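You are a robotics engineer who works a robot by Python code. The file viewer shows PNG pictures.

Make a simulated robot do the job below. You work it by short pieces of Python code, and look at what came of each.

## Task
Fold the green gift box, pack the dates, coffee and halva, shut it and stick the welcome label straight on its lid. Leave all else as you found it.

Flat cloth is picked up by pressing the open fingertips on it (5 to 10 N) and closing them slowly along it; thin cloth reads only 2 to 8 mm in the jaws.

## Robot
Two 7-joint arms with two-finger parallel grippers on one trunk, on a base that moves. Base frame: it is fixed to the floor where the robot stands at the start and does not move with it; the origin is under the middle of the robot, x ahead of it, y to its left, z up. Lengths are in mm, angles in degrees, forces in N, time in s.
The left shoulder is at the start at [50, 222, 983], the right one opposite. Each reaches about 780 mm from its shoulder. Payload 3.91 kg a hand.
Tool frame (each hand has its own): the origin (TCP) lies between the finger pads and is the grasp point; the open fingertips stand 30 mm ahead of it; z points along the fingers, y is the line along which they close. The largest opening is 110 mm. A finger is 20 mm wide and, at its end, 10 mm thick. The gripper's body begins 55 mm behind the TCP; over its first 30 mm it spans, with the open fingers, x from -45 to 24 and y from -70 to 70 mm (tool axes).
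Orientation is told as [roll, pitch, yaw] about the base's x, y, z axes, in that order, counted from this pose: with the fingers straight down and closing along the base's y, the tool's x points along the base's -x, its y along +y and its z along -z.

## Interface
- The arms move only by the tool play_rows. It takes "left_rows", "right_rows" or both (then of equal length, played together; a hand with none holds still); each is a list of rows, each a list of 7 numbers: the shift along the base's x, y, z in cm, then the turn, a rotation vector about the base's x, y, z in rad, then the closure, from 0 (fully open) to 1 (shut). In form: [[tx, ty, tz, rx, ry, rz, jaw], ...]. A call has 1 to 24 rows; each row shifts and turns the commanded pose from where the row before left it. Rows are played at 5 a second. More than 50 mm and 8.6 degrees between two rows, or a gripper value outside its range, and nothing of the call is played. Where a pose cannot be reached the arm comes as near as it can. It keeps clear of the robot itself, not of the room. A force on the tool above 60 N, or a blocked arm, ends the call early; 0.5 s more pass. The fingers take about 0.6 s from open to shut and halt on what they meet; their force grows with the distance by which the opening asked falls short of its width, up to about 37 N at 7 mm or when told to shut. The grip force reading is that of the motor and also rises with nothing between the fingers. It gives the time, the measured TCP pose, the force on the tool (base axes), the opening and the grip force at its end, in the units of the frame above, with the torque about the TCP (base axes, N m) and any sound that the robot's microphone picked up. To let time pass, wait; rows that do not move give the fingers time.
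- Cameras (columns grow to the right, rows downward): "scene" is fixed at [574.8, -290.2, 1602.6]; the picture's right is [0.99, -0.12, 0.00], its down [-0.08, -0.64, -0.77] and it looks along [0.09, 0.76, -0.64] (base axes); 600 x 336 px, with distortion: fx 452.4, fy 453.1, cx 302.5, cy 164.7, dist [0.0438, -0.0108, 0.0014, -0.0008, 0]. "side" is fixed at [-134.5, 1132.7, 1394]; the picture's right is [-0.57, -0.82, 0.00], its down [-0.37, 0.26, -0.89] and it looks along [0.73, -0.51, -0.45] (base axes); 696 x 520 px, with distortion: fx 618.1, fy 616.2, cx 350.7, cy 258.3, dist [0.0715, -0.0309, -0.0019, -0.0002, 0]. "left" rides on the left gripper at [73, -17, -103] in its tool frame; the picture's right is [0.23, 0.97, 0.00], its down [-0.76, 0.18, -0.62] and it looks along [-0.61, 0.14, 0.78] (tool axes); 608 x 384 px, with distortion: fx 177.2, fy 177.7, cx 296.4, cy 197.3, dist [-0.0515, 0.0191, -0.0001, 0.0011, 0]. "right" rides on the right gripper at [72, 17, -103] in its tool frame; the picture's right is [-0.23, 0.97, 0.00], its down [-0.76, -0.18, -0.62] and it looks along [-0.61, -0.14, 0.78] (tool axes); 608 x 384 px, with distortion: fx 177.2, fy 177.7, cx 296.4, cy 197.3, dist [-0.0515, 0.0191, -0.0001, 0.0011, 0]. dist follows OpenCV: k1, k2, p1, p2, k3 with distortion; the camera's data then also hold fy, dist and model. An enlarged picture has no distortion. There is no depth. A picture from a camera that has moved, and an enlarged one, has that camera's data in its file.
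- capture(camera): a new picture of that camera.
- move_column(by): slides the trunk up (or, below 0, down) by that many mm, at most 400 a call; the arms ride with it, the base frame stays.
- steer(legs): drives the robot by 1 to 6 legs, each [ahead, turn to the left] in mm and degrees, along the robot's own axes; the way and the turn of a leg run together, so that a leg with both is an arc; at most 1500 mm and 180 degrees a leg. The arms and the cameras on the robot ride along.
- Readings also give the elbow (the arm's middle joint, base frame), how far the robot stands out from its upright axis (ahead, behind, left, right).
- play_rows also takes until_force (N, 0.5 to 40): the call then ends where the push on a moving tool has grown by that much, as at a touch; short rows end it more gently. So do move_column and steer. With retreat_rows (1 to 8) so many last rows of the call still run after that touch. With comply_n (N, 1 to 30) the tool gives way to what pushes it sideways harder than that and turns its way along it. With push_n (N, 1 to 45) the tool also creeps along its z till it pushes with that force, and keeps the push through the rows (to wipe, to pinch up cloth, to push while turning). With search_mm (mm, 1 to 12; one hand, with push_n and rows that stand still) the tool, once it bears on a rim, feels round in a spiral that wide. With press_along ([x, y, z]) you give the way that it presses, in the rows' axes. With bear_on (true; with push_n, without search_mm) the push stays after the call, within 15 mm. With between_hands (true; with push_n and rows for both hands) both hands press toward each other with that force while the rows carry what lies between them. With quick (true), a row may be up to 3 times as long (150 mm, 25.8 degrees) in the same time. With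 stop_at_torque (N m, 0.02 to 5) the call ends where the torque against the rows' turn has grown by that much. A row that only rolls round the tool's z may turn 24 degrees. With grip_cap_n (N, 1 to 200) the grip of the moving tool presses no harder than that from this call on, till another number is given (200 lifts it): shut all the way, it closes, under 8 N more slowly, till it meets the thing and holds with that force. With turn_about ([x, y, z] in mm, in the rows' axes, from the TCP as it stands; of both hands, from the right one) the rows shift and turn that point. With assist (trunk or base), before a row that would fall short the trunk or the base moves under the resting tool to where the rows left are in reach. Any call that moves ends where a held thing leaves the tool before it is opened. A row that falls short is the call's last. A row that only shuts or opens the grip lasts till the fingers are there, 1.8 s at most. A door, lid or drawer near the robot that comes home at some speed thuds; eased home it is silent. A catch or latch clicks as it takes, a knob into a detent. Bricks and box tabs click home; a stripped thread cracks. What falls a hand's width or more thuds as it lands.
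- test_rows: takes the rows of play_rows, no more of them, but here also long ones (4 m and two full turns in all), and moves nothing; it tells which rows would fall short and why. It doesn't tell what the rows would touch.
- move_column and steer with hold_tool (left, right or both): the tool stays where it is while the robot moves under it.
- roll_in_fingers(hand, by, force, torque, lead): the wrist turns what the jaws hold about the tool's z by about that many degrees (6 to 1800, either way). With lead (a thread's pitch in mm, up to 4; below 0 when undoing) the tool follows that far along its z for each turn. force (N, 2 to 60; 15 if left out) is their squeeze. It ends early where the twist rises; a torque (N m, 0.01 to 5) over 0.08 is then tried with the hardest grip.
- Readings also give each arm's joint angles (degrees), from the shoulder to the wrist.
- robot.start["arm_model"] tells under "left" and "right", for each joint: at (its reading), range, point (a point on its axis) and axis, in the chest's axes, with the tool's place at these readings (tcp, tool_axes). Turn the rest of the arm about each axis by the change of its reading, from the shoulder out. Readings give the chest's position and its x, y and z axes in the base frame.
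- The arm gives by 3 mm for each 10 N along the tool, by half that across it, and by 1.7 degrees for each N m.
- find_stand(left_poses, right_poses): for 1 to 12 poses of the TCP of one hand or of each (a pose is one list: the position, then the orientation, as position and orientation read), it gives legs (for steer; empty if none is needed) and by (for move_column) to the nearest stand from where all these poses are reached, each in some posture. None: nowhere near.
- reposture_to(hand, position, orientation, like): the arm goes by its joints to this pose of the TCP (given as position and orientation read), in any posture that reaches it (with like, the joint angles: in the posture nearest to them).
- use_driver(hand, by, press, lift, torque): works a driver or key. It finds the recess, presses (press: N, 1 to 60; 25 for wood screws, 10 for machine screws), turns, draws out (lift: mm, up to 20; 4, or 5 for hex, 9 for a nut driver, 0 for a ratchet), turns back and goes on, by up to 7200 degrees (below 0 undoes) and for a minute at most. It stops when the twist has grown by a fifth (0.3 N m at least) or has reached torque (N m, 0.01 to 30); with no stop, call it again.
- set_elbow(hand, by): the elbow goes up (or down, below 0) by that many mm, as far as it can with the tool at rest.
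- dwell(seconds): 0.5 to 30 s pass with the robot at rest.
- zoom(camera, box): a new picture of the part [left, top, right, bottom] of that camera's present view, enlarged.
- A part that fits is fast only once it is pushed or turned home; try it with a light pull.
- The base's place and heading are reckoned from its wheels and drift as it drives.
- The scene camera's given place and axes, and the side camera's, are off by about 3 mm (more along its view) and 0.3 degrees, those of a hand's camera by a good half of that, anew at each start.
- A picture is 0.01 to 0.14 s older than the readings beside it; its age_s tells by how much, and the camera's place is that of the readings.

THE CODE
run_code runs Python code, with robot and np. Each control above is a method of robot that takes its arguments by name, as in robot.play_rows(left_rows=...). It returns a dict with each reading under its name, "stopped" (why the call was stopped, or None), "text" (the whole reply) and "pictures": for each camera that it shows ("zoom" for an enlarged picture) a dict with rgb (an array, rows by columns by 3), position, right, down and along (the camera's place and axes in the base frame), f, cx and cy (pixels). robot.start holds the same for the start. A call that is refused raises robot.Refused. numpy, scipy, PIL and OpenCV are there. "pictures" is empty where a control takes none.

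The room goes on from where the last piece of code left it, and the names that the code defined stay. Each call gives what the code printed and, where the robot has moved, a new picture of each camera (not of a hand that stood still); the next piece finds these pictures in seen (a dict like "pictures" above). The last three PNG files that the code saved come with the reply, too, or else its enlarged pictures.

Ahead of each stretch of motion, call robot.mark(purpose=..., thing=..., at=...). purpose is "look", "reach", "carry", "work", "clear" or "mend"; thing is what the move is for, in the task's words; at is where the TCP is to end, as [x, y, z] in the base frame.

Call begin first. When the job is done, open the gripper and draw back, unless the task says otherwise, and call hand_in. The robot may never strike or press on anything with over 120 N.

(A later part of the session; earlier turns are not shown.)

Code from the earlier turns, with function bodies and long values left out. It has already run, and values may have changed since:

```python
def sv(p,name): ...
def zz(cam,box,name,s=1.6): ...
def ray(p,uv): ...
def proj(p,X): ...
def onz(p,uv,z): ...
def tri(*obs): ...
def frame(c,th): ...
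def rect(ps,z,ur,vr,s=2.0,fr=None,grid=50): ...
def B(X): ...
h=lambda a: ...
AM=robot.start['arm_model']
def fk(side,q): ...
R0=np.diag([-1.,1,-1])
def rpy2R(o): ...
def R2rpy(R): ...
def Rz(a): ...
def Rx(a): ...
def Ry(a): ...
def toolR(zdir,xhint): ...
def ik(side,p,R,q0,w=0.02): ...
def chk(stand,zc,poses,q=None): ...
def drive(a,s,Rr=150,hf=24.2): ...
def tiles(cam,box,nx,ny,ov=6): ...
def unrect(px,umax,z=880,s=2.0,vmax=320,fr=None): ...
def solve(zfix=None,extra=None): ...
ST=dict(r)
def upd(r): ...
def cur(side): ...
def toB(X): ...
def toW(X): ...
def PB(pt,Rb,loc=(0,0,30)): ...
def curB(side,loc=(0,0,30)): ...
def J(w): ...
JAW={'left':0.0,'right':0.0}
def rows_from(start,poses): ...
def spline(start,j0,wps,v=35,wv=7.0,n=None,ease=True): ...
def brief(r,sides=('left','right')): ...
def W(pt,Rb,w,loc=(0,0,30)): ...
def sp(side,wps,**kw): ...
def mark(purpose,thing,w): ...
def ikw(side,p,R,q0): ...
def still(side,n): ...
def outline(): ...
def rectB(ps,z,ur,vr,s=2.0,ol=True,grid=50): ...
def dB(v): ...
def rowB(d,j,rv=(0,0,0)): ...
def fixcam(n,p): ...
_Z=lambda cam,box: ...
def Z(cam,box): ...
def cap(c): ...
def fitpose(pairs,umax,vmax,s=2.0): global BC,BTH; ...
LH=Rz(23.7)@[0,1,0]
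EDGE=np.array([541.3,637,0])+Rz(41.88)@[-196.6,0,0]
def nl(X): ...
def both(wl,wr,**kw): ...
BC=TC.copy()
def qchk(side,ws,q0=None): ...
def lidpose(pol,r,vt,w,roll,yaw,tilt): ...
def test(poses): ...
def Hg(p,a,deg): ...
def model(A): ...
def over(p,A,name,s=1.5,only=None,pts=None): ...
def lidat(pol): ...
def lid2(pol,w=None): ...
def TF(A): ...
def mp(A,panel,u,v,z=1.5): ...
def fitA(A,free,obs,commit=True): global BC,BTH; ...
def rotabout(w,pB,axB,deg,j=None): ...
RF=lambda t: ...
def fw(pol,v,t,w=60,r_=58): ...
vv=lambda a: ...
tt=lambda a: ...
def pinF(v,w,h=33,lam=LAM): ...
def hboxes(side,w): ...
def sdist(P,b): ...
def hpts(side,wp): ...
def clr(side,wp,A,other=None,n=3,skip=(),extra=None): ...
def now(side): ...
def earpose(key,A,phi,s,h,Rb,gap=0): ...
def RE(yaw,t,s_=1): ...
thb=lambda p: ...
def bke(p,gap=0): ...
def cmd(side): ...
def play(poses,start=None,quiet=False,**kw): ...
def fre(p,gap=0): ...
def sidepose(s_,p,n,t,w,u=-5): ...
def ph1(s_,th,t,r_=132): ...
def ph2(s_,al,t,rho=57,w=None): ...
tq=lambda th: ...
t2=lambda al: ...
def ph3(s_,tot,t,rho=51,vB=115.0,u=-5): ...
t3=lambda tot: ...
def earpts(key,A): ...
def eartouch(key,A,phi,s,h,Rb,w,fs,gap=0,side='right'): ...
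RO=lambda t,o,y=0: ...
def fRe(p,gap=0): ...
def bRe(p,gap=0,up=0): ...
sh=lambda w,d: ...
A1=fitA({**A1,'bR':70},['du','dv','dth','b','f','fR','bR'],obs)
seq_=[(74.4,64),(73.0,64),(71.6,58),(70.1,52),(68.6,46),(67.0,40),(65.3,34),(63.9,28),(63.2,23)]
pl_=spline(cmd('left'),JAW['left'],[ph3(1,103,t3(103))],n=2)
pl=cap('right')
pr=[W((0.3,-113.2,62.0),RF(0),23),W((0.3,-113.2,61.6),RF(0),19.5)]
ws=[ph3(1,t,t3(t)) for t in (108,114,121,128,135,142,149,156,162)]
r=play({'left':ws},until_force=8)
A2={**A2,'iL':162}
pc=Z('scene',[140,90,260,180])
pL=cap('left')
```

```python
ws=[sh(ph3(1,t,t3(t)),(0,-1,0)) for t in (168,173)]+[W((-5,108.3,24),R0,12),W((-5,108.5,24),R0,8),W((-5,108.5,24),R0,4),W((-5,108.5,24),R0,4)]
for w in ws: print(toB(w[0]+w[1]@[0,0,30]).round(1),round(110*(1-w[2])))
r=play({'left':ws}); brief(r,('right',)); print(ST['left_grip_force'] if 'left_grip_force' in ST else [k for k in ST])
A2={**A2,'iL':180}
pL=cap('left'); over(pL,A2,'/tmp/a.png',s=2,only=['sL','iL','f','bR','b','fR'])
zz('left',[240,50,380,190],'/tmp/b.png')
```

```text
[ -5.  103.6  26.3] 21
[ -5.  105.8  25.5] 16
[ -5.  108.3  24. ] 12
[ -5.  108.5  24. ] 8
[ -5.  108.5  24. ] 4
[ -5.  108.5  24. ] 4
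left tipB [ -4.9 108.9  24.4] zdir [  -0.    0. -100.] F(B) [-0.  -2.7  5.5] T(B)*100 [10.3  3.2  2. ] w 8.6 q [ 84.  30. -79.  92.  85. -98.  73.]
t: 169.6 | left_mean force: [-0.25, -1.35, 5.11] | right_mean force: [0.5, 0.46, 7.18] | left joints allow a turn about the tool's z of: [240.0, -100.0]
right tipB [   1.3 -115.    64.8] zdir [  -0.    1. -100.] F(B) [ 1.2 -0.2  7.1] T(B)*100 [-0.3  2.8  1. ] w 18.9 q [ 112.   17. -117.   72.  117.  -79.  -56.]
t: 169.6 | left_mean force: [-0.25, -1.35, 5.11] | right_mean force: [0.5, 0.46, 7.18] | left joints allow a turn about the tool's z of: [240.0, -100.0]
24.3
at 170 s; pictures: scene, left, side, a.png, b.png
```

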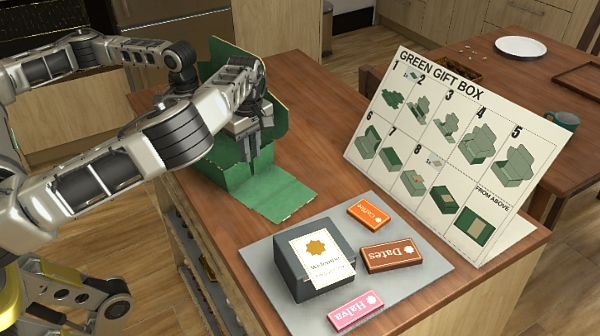

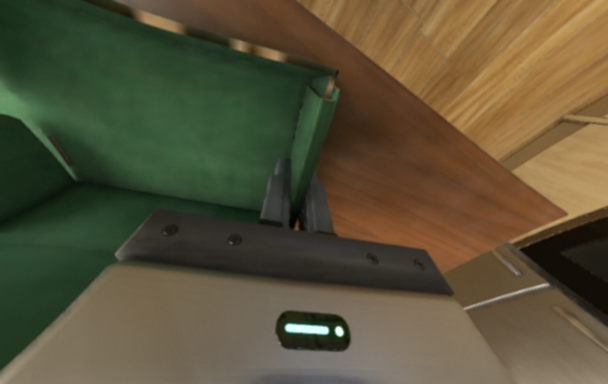

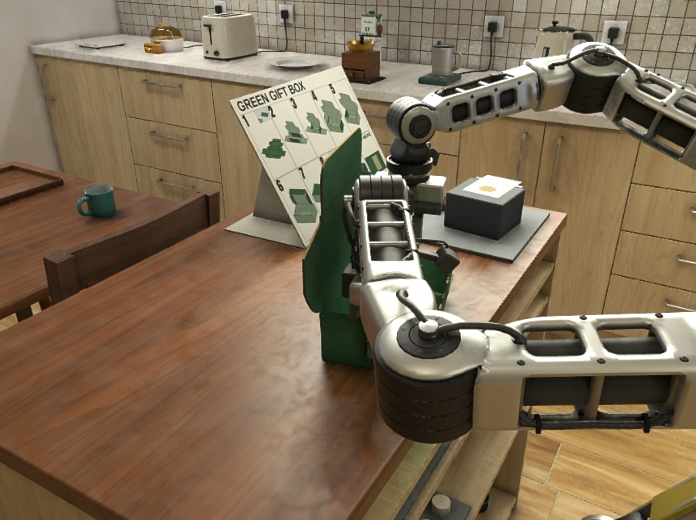

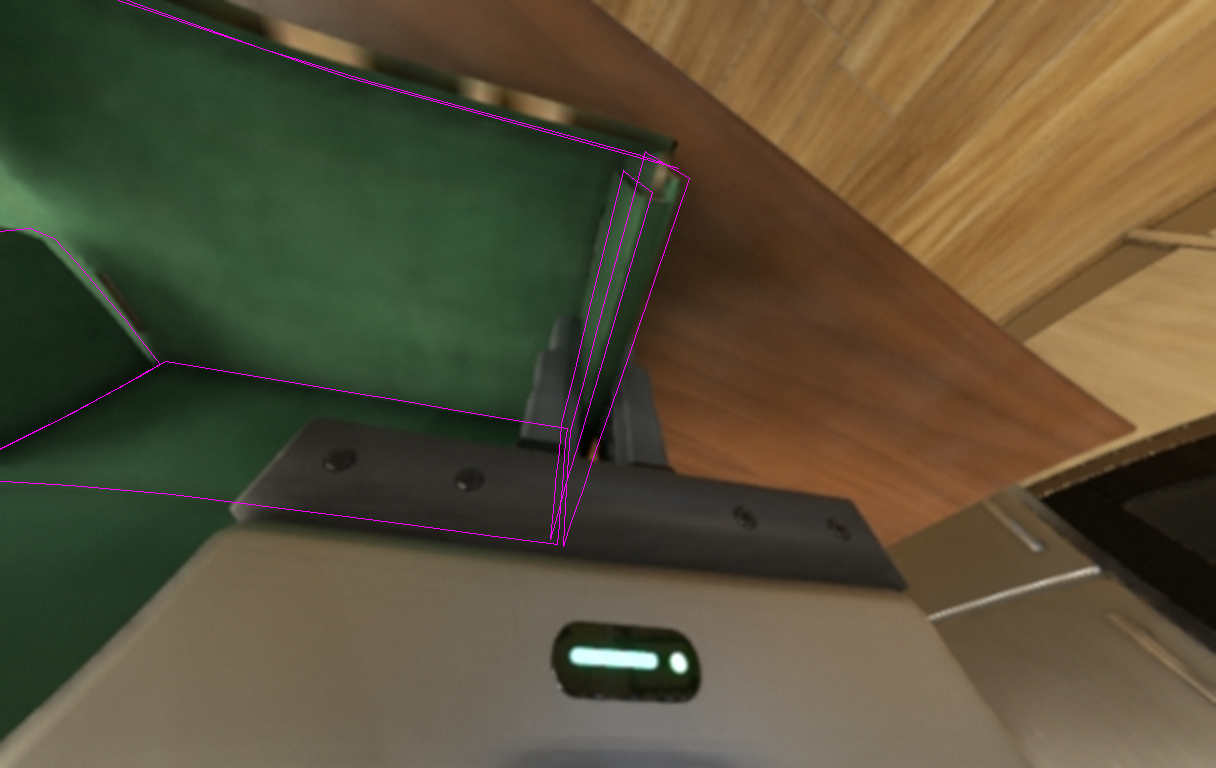

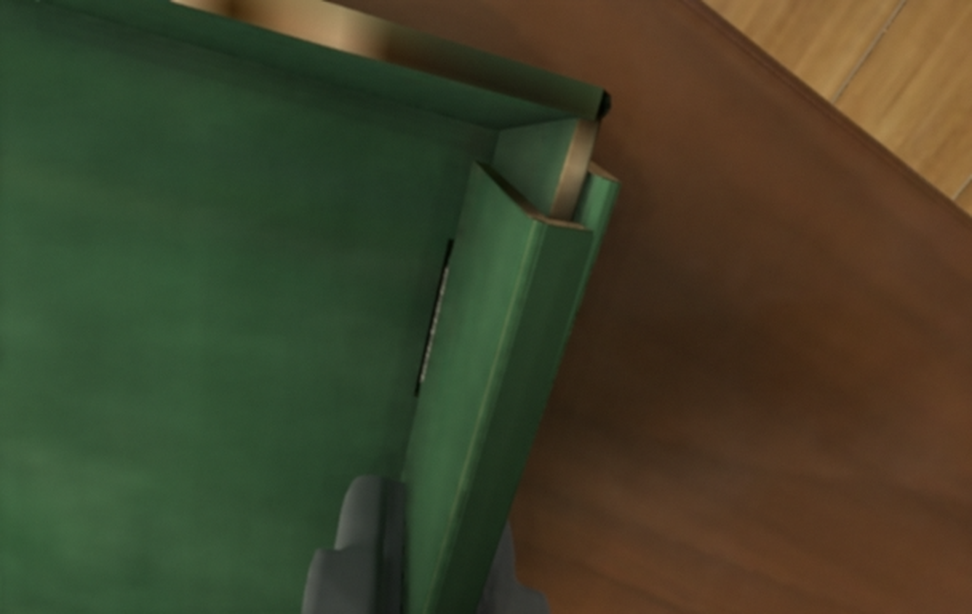

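```python
print(r['text']); print([k for k in r])
zz('left',[280,88,330,148],'/tmp/b.png',s=2)
zz('side',[300,290,400,380],'/tmp/a.png')
```

```text
t: 169.6
left_position: [413.5, 700.7, 934.9]
left_orientation: [0.1, 0.2, 39.3]
left_contact_force: [1.7, -2.1, 5.5]
left_mean force: [-0.25, -1.35, 5.11]
left_ft_torque: [0.06, 0.09, 0.02]
left_width: 8.6
left_grip_force: 24.3
left_joint angles: [84.0, 30.4, -79.1, 91.5, 85.2, -98.1, 72.9]
left_elbow: [164.9, 844.6, 1089.2]
right_position: [560.2, 531.2, 975.3]
right_orientation: [0.1, -0.4, 129.4]
right_contact_force: [1.0, 0.6, 7.1]
right_mean force: [0.5, 0.46, 7.18]
right_ft_torque: [-0.02, 0.02, 0.01]
right_width: 18.9
right_grip_force: 0.0
right_joint angles: [112.0, 17.4, -116.8, 71.7, 116.9, -79.1, -56.4]
right_elbow: [462.0, 263.7, 1211.4]
left joints allow a turn about the tool's z of: [240.0, -100.0]
trunk travel left (down, up): [-353.0, 130.0]
robot x, y, heading: [42.1, 383.1, 26.5]
stands out: [589.0, 293.0, 422.0, 368.0]
chest position: [42.1, 384.1, 1109.5]
chest axes: [[0.8948, 0.4464, 0.001], [-0.4464, 0.8948, 0.0003], [-0.0008, -0.0007, 1.0]]
stops so far: 1
['stopped', 'text', 't', 'left_position', 'left_orientation', 'left_contact_force', 'left_mean force', 'left_ft_torque', 'left_width', 'left_grip_force', 'left_joint angles', 'left_elbow', 'right_position', 'right_orientation', 'right_contact_force', 'right_mean force', 'right_ft_torque', 'right_width', 'right_grip_force', 'right_joint angles', 'right_elbow', "left joints allow a turn about the tool's z of", 'trunk travel left (down, up)', 'robot x, y, heading', 'stands out', 'chest position', 'chest axes', 'stops so far', 'pictures']
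at 170 s; pictures: b.png, a.png
```

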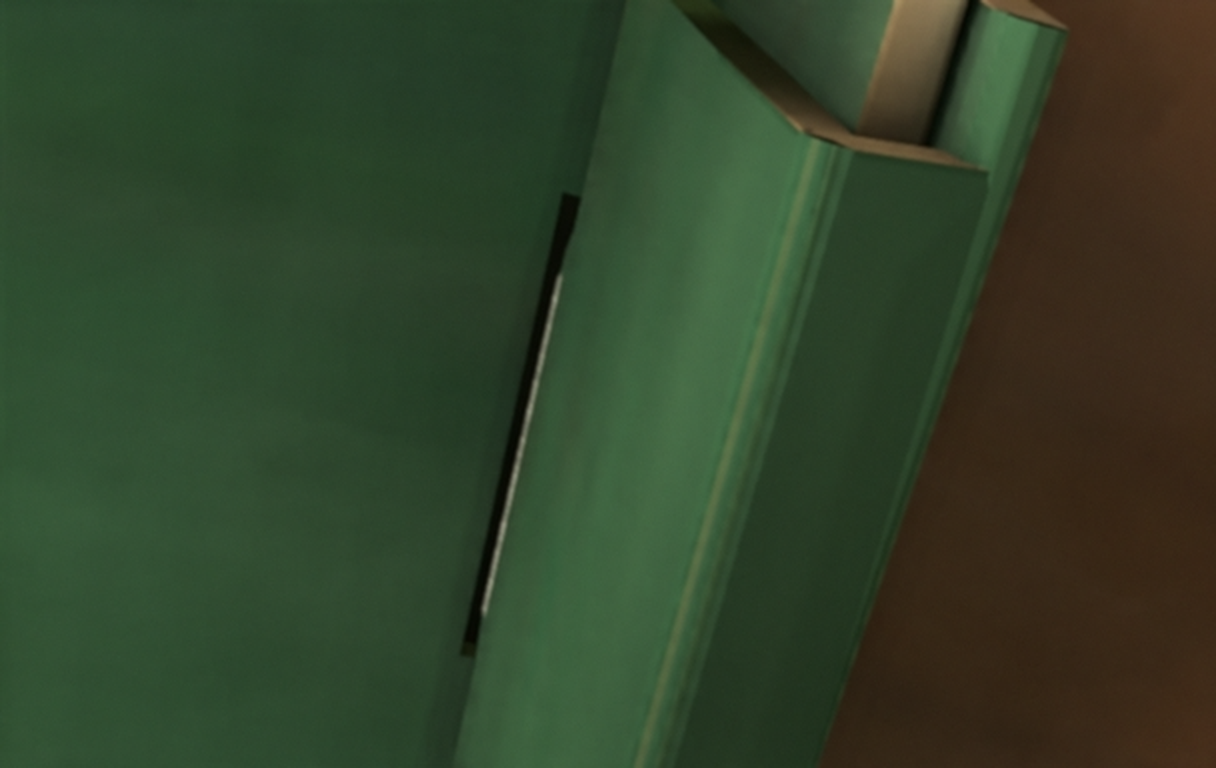

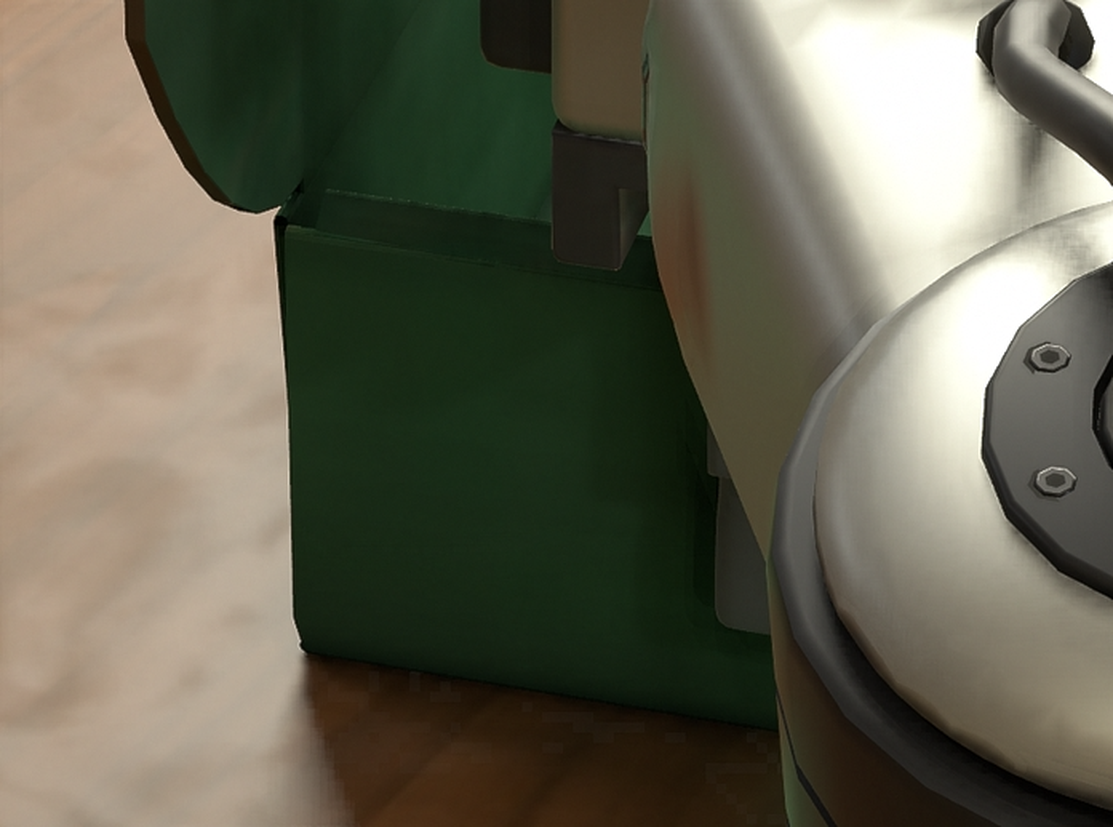

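```python
ws=[W((-5,108.5,z),R0,4) for z in (21.5,20,18.5,17,17)]
r=play({'left':ws},until_force=22); print(r['text'])
zz('left',[240,50,380,190],'/tmp/b.png')
zz('side',[300,290,400,380],'/tmp/a.png')
```

```text
left tipB [ -4.9 109.   24.2] zdir [  -0.    0. -100.] F(B) [-2.2  1.9 15. ] T(B)*100 [ 9.1 15.8 -1. ] w 8.5 q [ 84.  30. -79.  91.  85. -98.  73.]
t: 171.0 | left joints allow a turn about the tool's z of: [240.0, -100.0]
t: 171.0
left_position: [413.5, 700.7, 934.7]
left_orientation: [0.2, 0.2, 39.3]
left_contact_force: [-2.9, 0.1, 15.0]
left_ft_torque: [-0.03, 0.18, -0.01]
left_width: 8.5
left_grip_force: 23.8
left_joint angles: [84.0, 30.2, -79.1, 91.2, 85.1, -98.2, 72.9]
left_elbow: [163.5, 841.6, 1086.0]
right_position: [560.1, 531.2, 975.3]
right_orientation: [0.1, -0.3, 129.4]
right_contact_force: [1.9, 0.8, 7.4]
right_ft_torque: [0.03, -0.01, 0.0]
right_width: 19.1
right_grip_force: 0.2
right_joint angles: [112.0, 17.4, -116.8, 71.6, 116.9, -79.1, -56.4]
right_elbow: [462.0, 263.7, 1211.4]
left joints allow a turn about the tool's z of: [240.0, -100.0]
trunk travel left (down, up): [-353.0, 130.0]
robot x, y, heading: [42.1, 383.1, 26.5]
stands out: [588.0, 293.0, 421.0, 368.0]
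chest position: [41.3, 382.2, 1110.8]
chest axes: [[0.8947, 0.4466, 0.0019], [-0.4466, 0.8947, 0.0], [-0.0017, -0.0009, 1.0]]
stops so far: 1
at 171 s; pictures: scene, side, b.png, a.png
```

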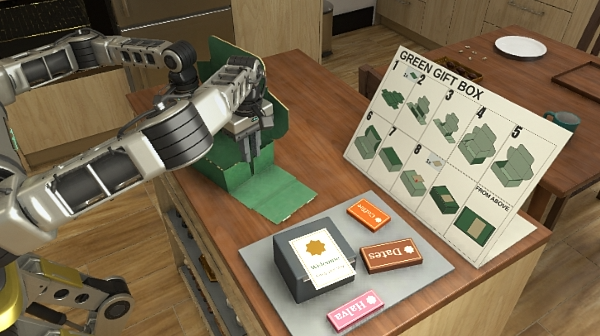

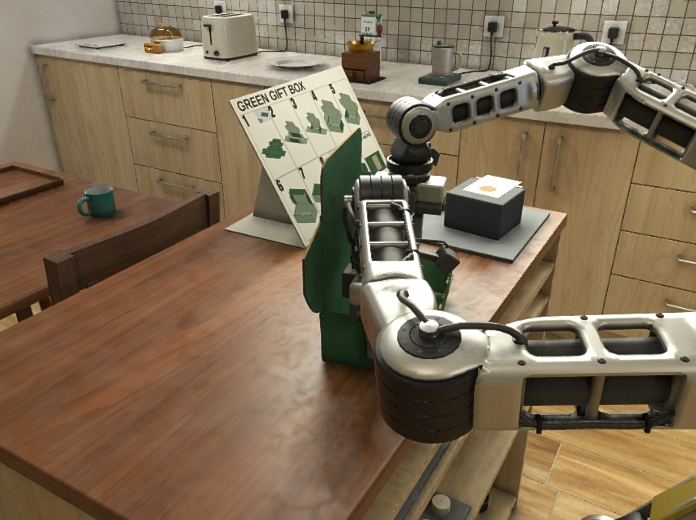

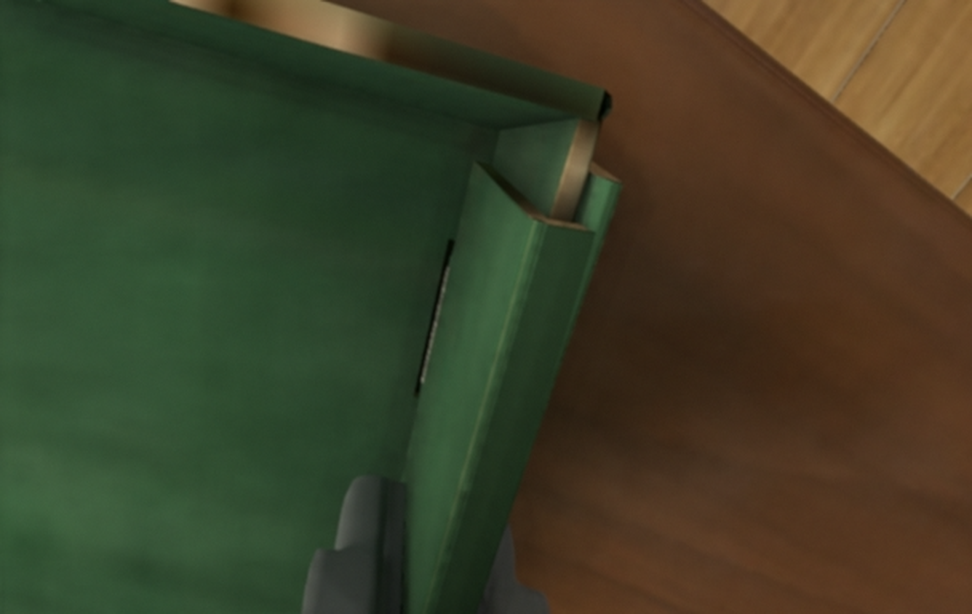

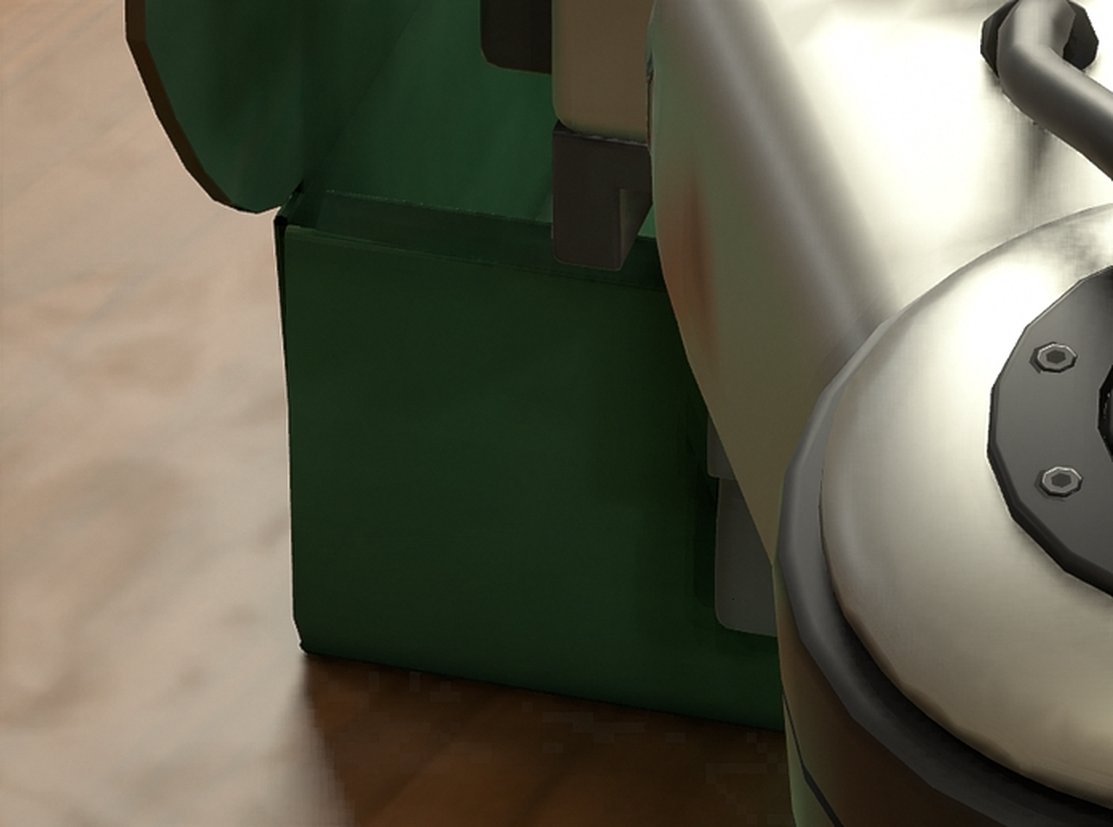

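```python
RP=lambda th: Ry(-th)@R0
print(RP(28)[:,2])
w0=W((-5,108.8,24.2),R0,12.5); w1=W((6,108.8,21),RP(28),12.5)
pp=[w0]+spline(w0[:2],w0[2],[w1],wv=6.5)
qchk('left',[w1]); print(clr('left',W((6,108.8,13.4),RP(28),9.5),A2,other=now('right'),n=6))
st=(cur('left')[0]+dB((0,0,-7)),cur('left')[1])
mark('work','green gift box',W((6,108.8,13.4),RP(28),9))
r=play({'left':pp},start={'left':st})
pL=cap('left'); over(pL,A2,'/tmp/a.png',s=2,only=['sL','iL','f','bR','b','fR'])
zz('side',[300,270,400,380],'/tmp/b.png')
```

```text
[ 0.5  0.  -0.9]
[ 85.  35. -87. 113.  58. -92.  90.] 0.0 elbowB [-114.  397.  208.]
[(-0.8, 'sL', 'fing+'), (0.2, 'iL', 'body'), (1.7, 'bL', 'tip+'), (1.7, 'fL', 'fing+'), (5.7, 'base', 'tip+'), (8.7, 'table', '')]
left tipB [  6.  107.9  22.8] zdir [ 48.  -1. -88.] F(B) [-0.2  2.4  3.3] T(B)*100 [-10.6  13.9 -11. ] w 13.3 q [ 85.  35. -87. 114.  58. -92.  90.]
t: 172.6 | left joints allow a turn about the tool's z of: [270.0, -100.0]
at 173 s; pictures: scene, left, side, a.png, b.png
```

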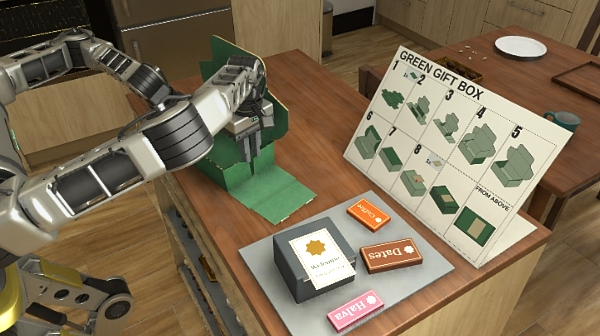

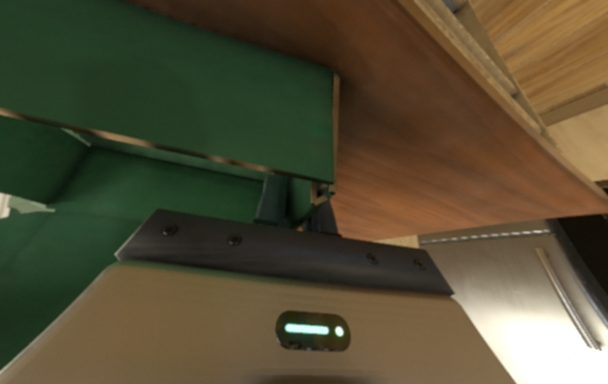

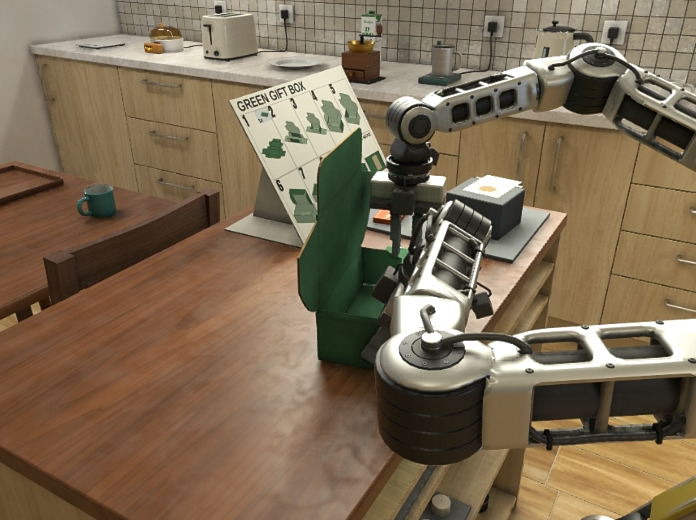

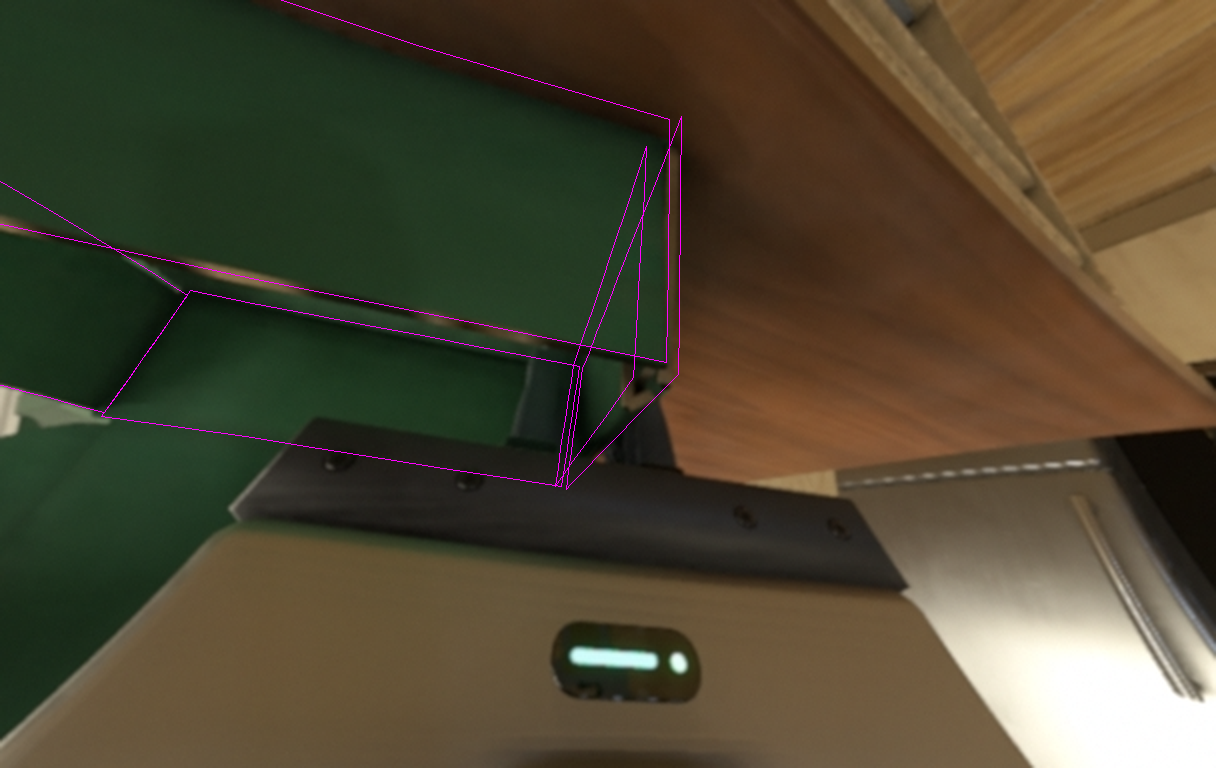

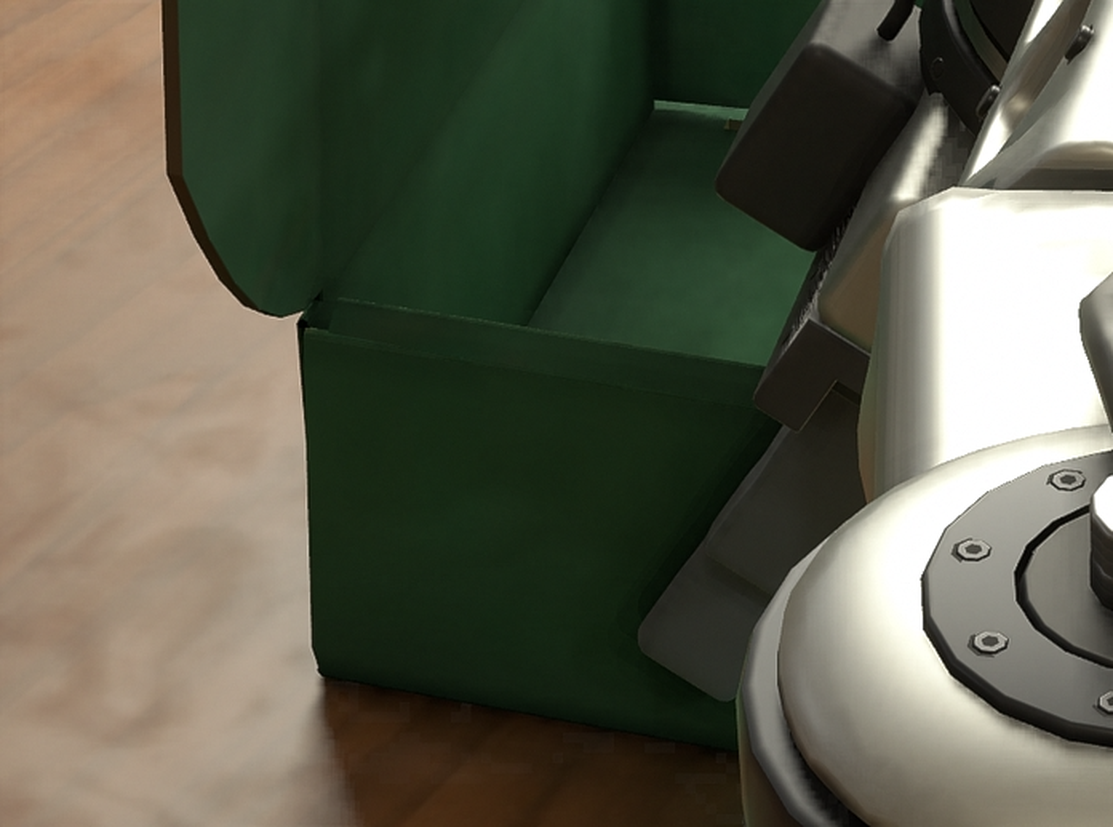

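```python
Rq=Rz(-1.2)@RP(28)
ws=[W((8,108.6,z),Rq,w) for z,w in ((19,12.5),(16.5,8.2),(14,8.2),(11.5,8.2),(9,8.2),(6.5,8.2),(4,8.2),(2,8.2))]
r=play({'left':ws},until_force=24); print(r['text'])
zz('left',[270,150,370,240],'/tmp/a.png')
zz('side',[300,270,400,380],'/tmp/b.png')
```

```text
left tipB [  8.4 108.1  11.8] zdir [ 47.  -1. -88.] F(B) [-0.5  0.7 20.9] T(B)*100 [19.4 47.4 10. ] w 9.5 q [ 84.  35. -87. 113.  57. -91.  89.]
t: 174.5 | left joints allow a turn about the tool's z of: [280.0, -110.0]
t: 174.5
left_position: [413.2, 699.7, 918.8]
left_orientation: [0.1, -27.8, 38.3]
left_contact_force: [-0.8, 0.2, 20.9]
left_ft_torque: [-0.15, 0.49, 0.1]
left_width: 9.5
left_grip_force: 6.5
left_joint angles: [83.8, 35.0, -87.2, 112.6, 57.2, -90.8, 88.7]
left_elbow: [146.0, 853.3, 1084.0]
right_position: [560.2, 531.2, 975.3]
right_orientation: [0.0, -0.2, 129.5]
right_contact_force: [2.3, 0.3, 6.6]
right_ft_torque: [-0.01, -0.03, -0.01]
right_width: 19.2
right_grip_force: 0.1
right_joint angles: [112.1, 17.3, -116.7, 71.4, 117.0, -79.3, -56.5]
right_elbow: [462.3, 264.3, 1205.3]
left joints allow a turn about the tool's z of: [280.0, -110.0]
trunk travel left (down, up): [-353.0, 130.0]
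robot x, y, heading: [42.1, 383.1, 26.5]
stands out: [588.0, 293.0, 434.0, 368.0]
chest position: [41.3, 383.5, 1109.2]
chest axes: [[0.8948, 0.4466, 0.002], [-0.4466, 0.8948, 0.0001], [-0.0018, -0.001, 1.0]]
stops so far: 1
at 175 s; pictures: scene, left, side, a.png, b.png
```

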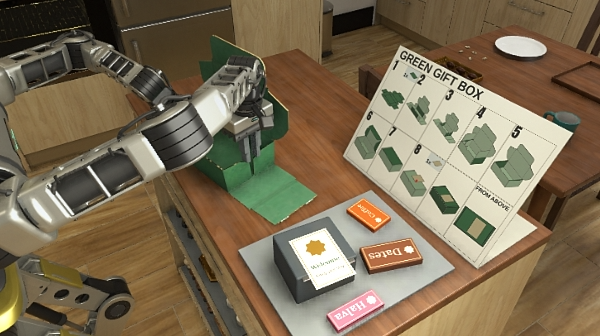

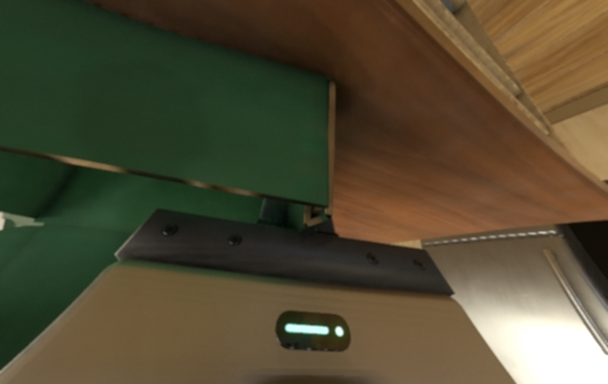

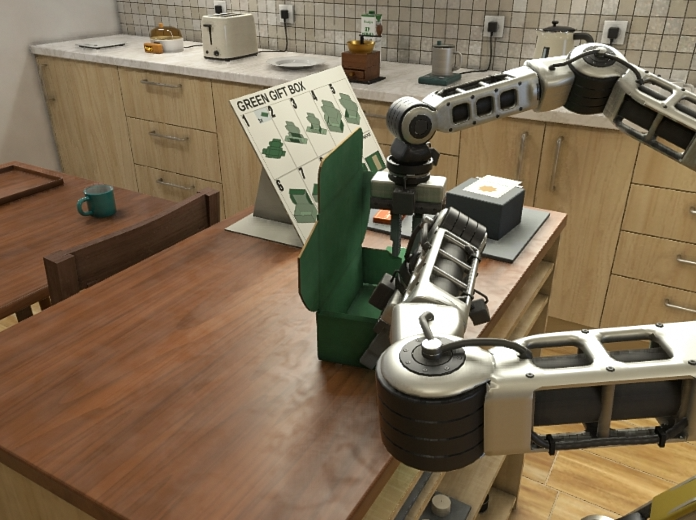

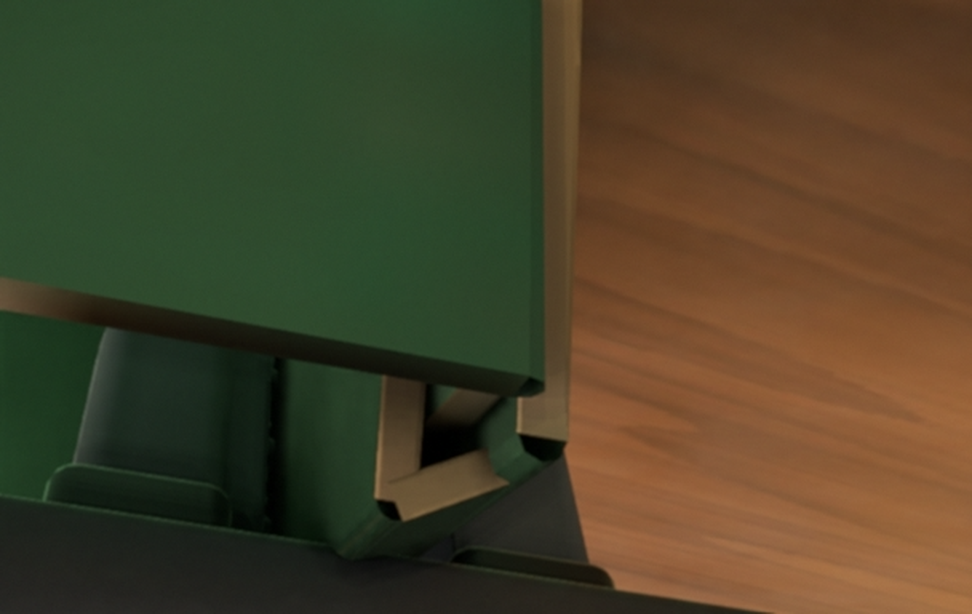

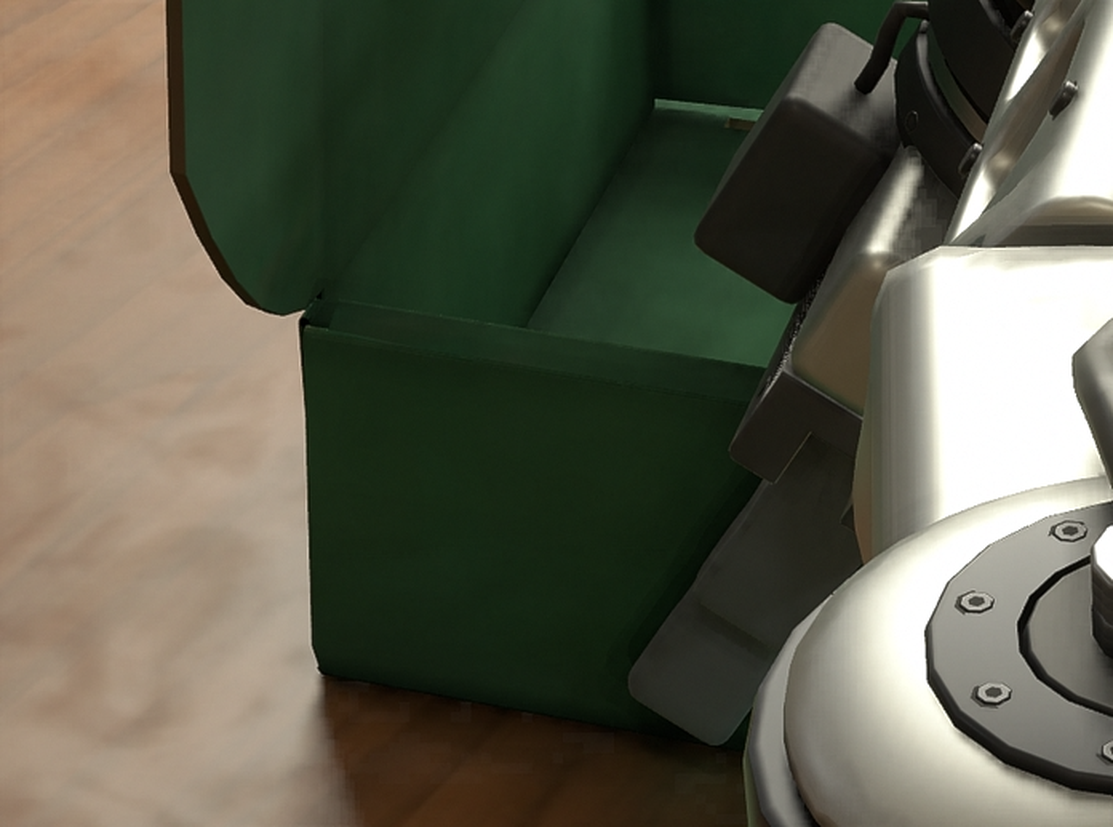

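```python
rows=[rowB((0,0,-2),J(8.2)) for i in range(4)]+still('left',1)
r=upd(robot.play_rows(left_rows=rows,until_force=20)); brief(r,('left',)); print([l for l in r['text'].split('\n') if 'sound' in l or 'click' in l])
zz('left',[270,150,370,240],'/tmp/a.png')
zz('side',[300,270,400,380],'/tmp/b.png')
```

```text
left tipB [  7.6 108.6   8.8] zdir [ 46.  -1. -89.] F(B) [-2.7  4.5 31. ] T(B)*100 [16.2 94.   2. ] w 9.4 q [ 83.  35. -87. 112.  57. -90.  88.]
t: 176.1 | left joints allow a turn about the tool's z of: [280.0, -110.0] | heard: click, click
['heard: click, click']
at 176 s; pictures: scene, side, a.png, b.png
```

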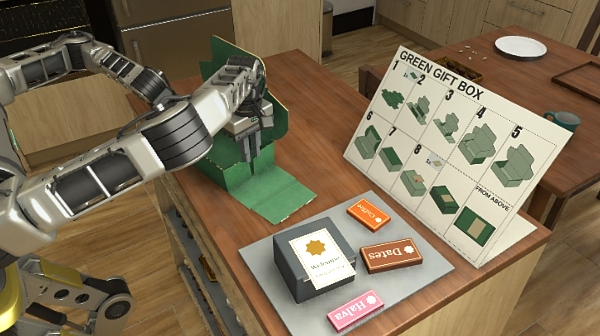

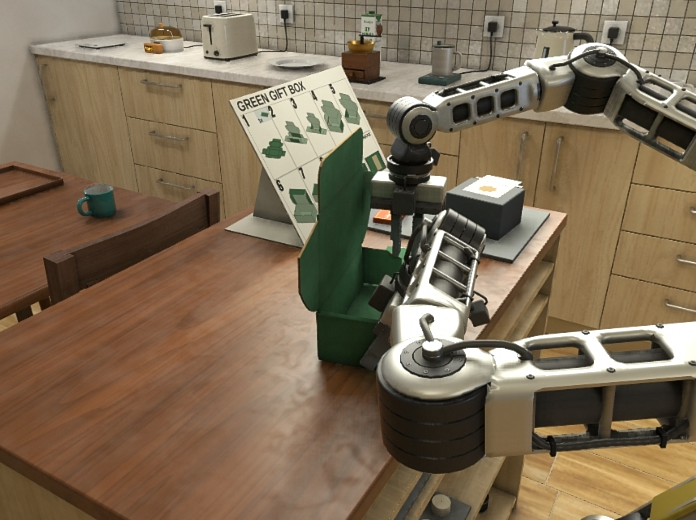

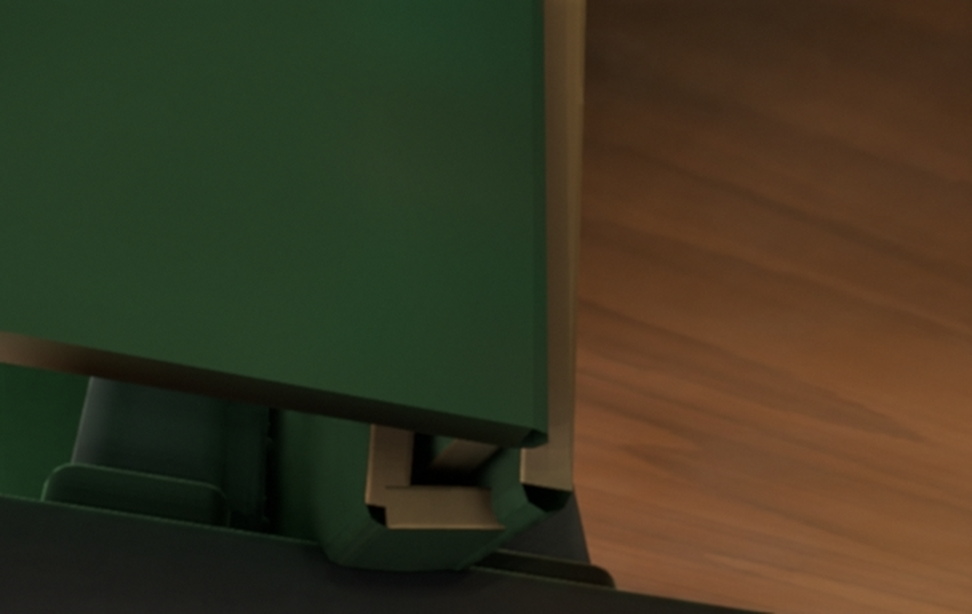

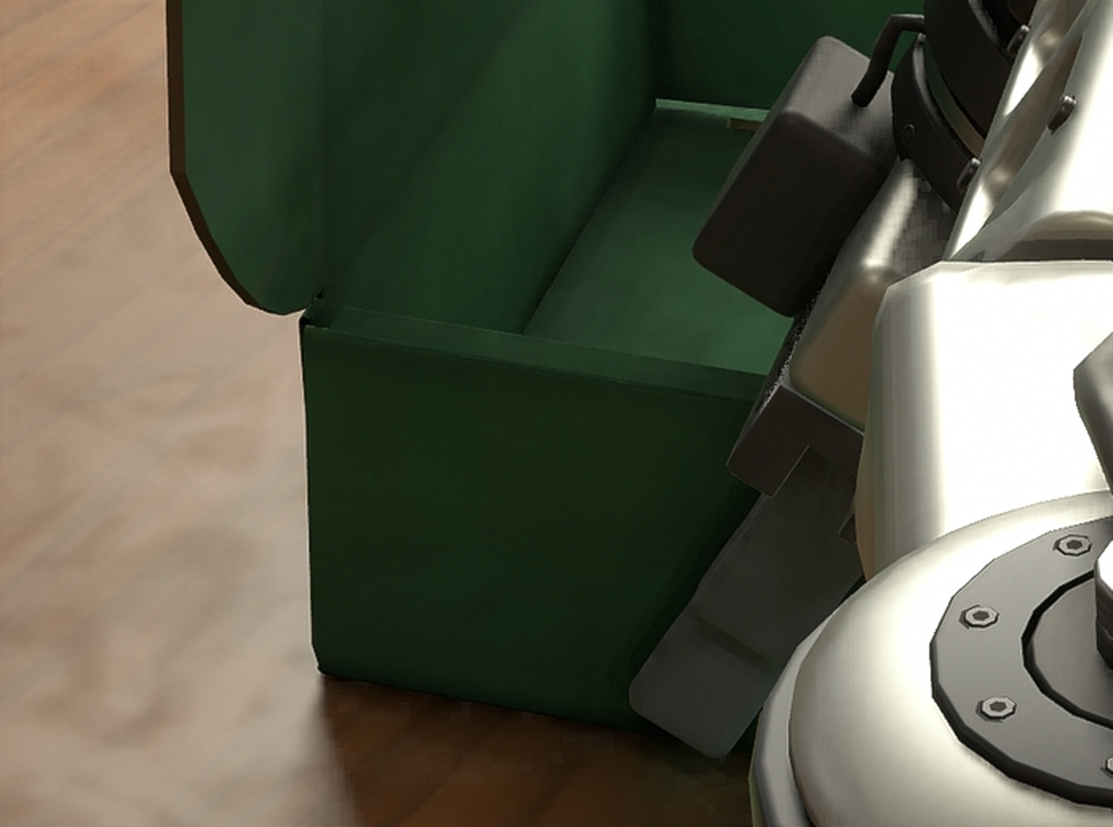

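```python
off=np.array([5,-7,3.5])
RX=np.array([42.1,383.1,0]); Rr=Rz(26.5)
toR=lambda X: Rr.T@(np.array(X,float)-RX)
for n,P in [('disp',[(588,279,960),(700,316,960),(733,216,960),(622,180,960)]),('mat',[(518,315,885),(826,457,885),(934,222,885)]),('coffee',[(754,391,897),(799,421,897),(844,356,897),(799,326,897)]),('dates',[(759,280,901),(867,293,901),(874,239,901)]),('halva',[(668,141,898),(759,183,898),(773,152,898),(683,110,898)]),('card',[(786,595,880),(916,663,1146),(1109,285,1146)])]:
    print(n,[toR(np.array(p)+off)[:2].round().tolist() for p in P])
print('box',toR(BC),'edge',[toR(EDGE+LH*a)[:2].round().tolist() for a in(-300,0,300)],nl(RX))
print('shoulder',[toR(np.array(ST['chest axes']).T@np.array(AM[s]['point'][1])+ST['chest position']) for s in('left','right')])
for s in('left','right'):
    f=fk(s,ST[s+'_joint angles']); print(s,np.linalg.norm(f[0]-f[2][5]),np.linalg.norm(f[0]-f[2][6]))
```

```text
disp [[443.0, -345.0], [560.0, -362.0], [545.0, -466.0], [430.0, -449.0]]
mat [[397.0, -282.0], [736.0, -292.0], [728.0, -551.0]]
coffee [[642.0, -319.0], [696.0, -312.0], [707.0, -391.0], [653.0, -397.0]]
dates [[597.0, -421.0], [699.0, -457.0], [682.0, -509.0]]
halva [[453.0, -504.0], [554.0, -507.0], [552.0, -541.0], [453.0, -539.0]]
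card [[762.0, -151.0], [908.0, -148.0], [912.0, -572.0]]
box [502.9  13.4 880.5] edge [[356.0, -347.0], [370.0, -48.0], [385.0, 252.0]] [-372.4   29.5]
shoulder [array([  48.8,  222.9, 1109.3]), array([  49. , -221.5, 1109.2])]
left 190.00001759783194 135.00000000000003
right 190.00003171695607 135.00003703703186
at 176 s; pictures: none, as the robot has not moved
```

```python
A2={**A2,'iL':180,'b':87,'f':86,'fR':84,'bR':88}
pc=Z('scene',[170,90,330,230]); over(pc,A2,'/tmp/b.png',s=1.8,only=['b','sR','bR','fR','iR','dR'])
pl=cap('right'); over(pl,A2,'/tmp/c.png',s=2,only=['sR','iR','f','bR','fR','b','dR'])
ps=Z('side',[285,120,400,380]); over(ps,A2,'/tmp/a.png',s=1.8,only=['sL','dL','lid','tuck'])
```

```text
at 176 s; pictures: b.png, c.png, a.png
```

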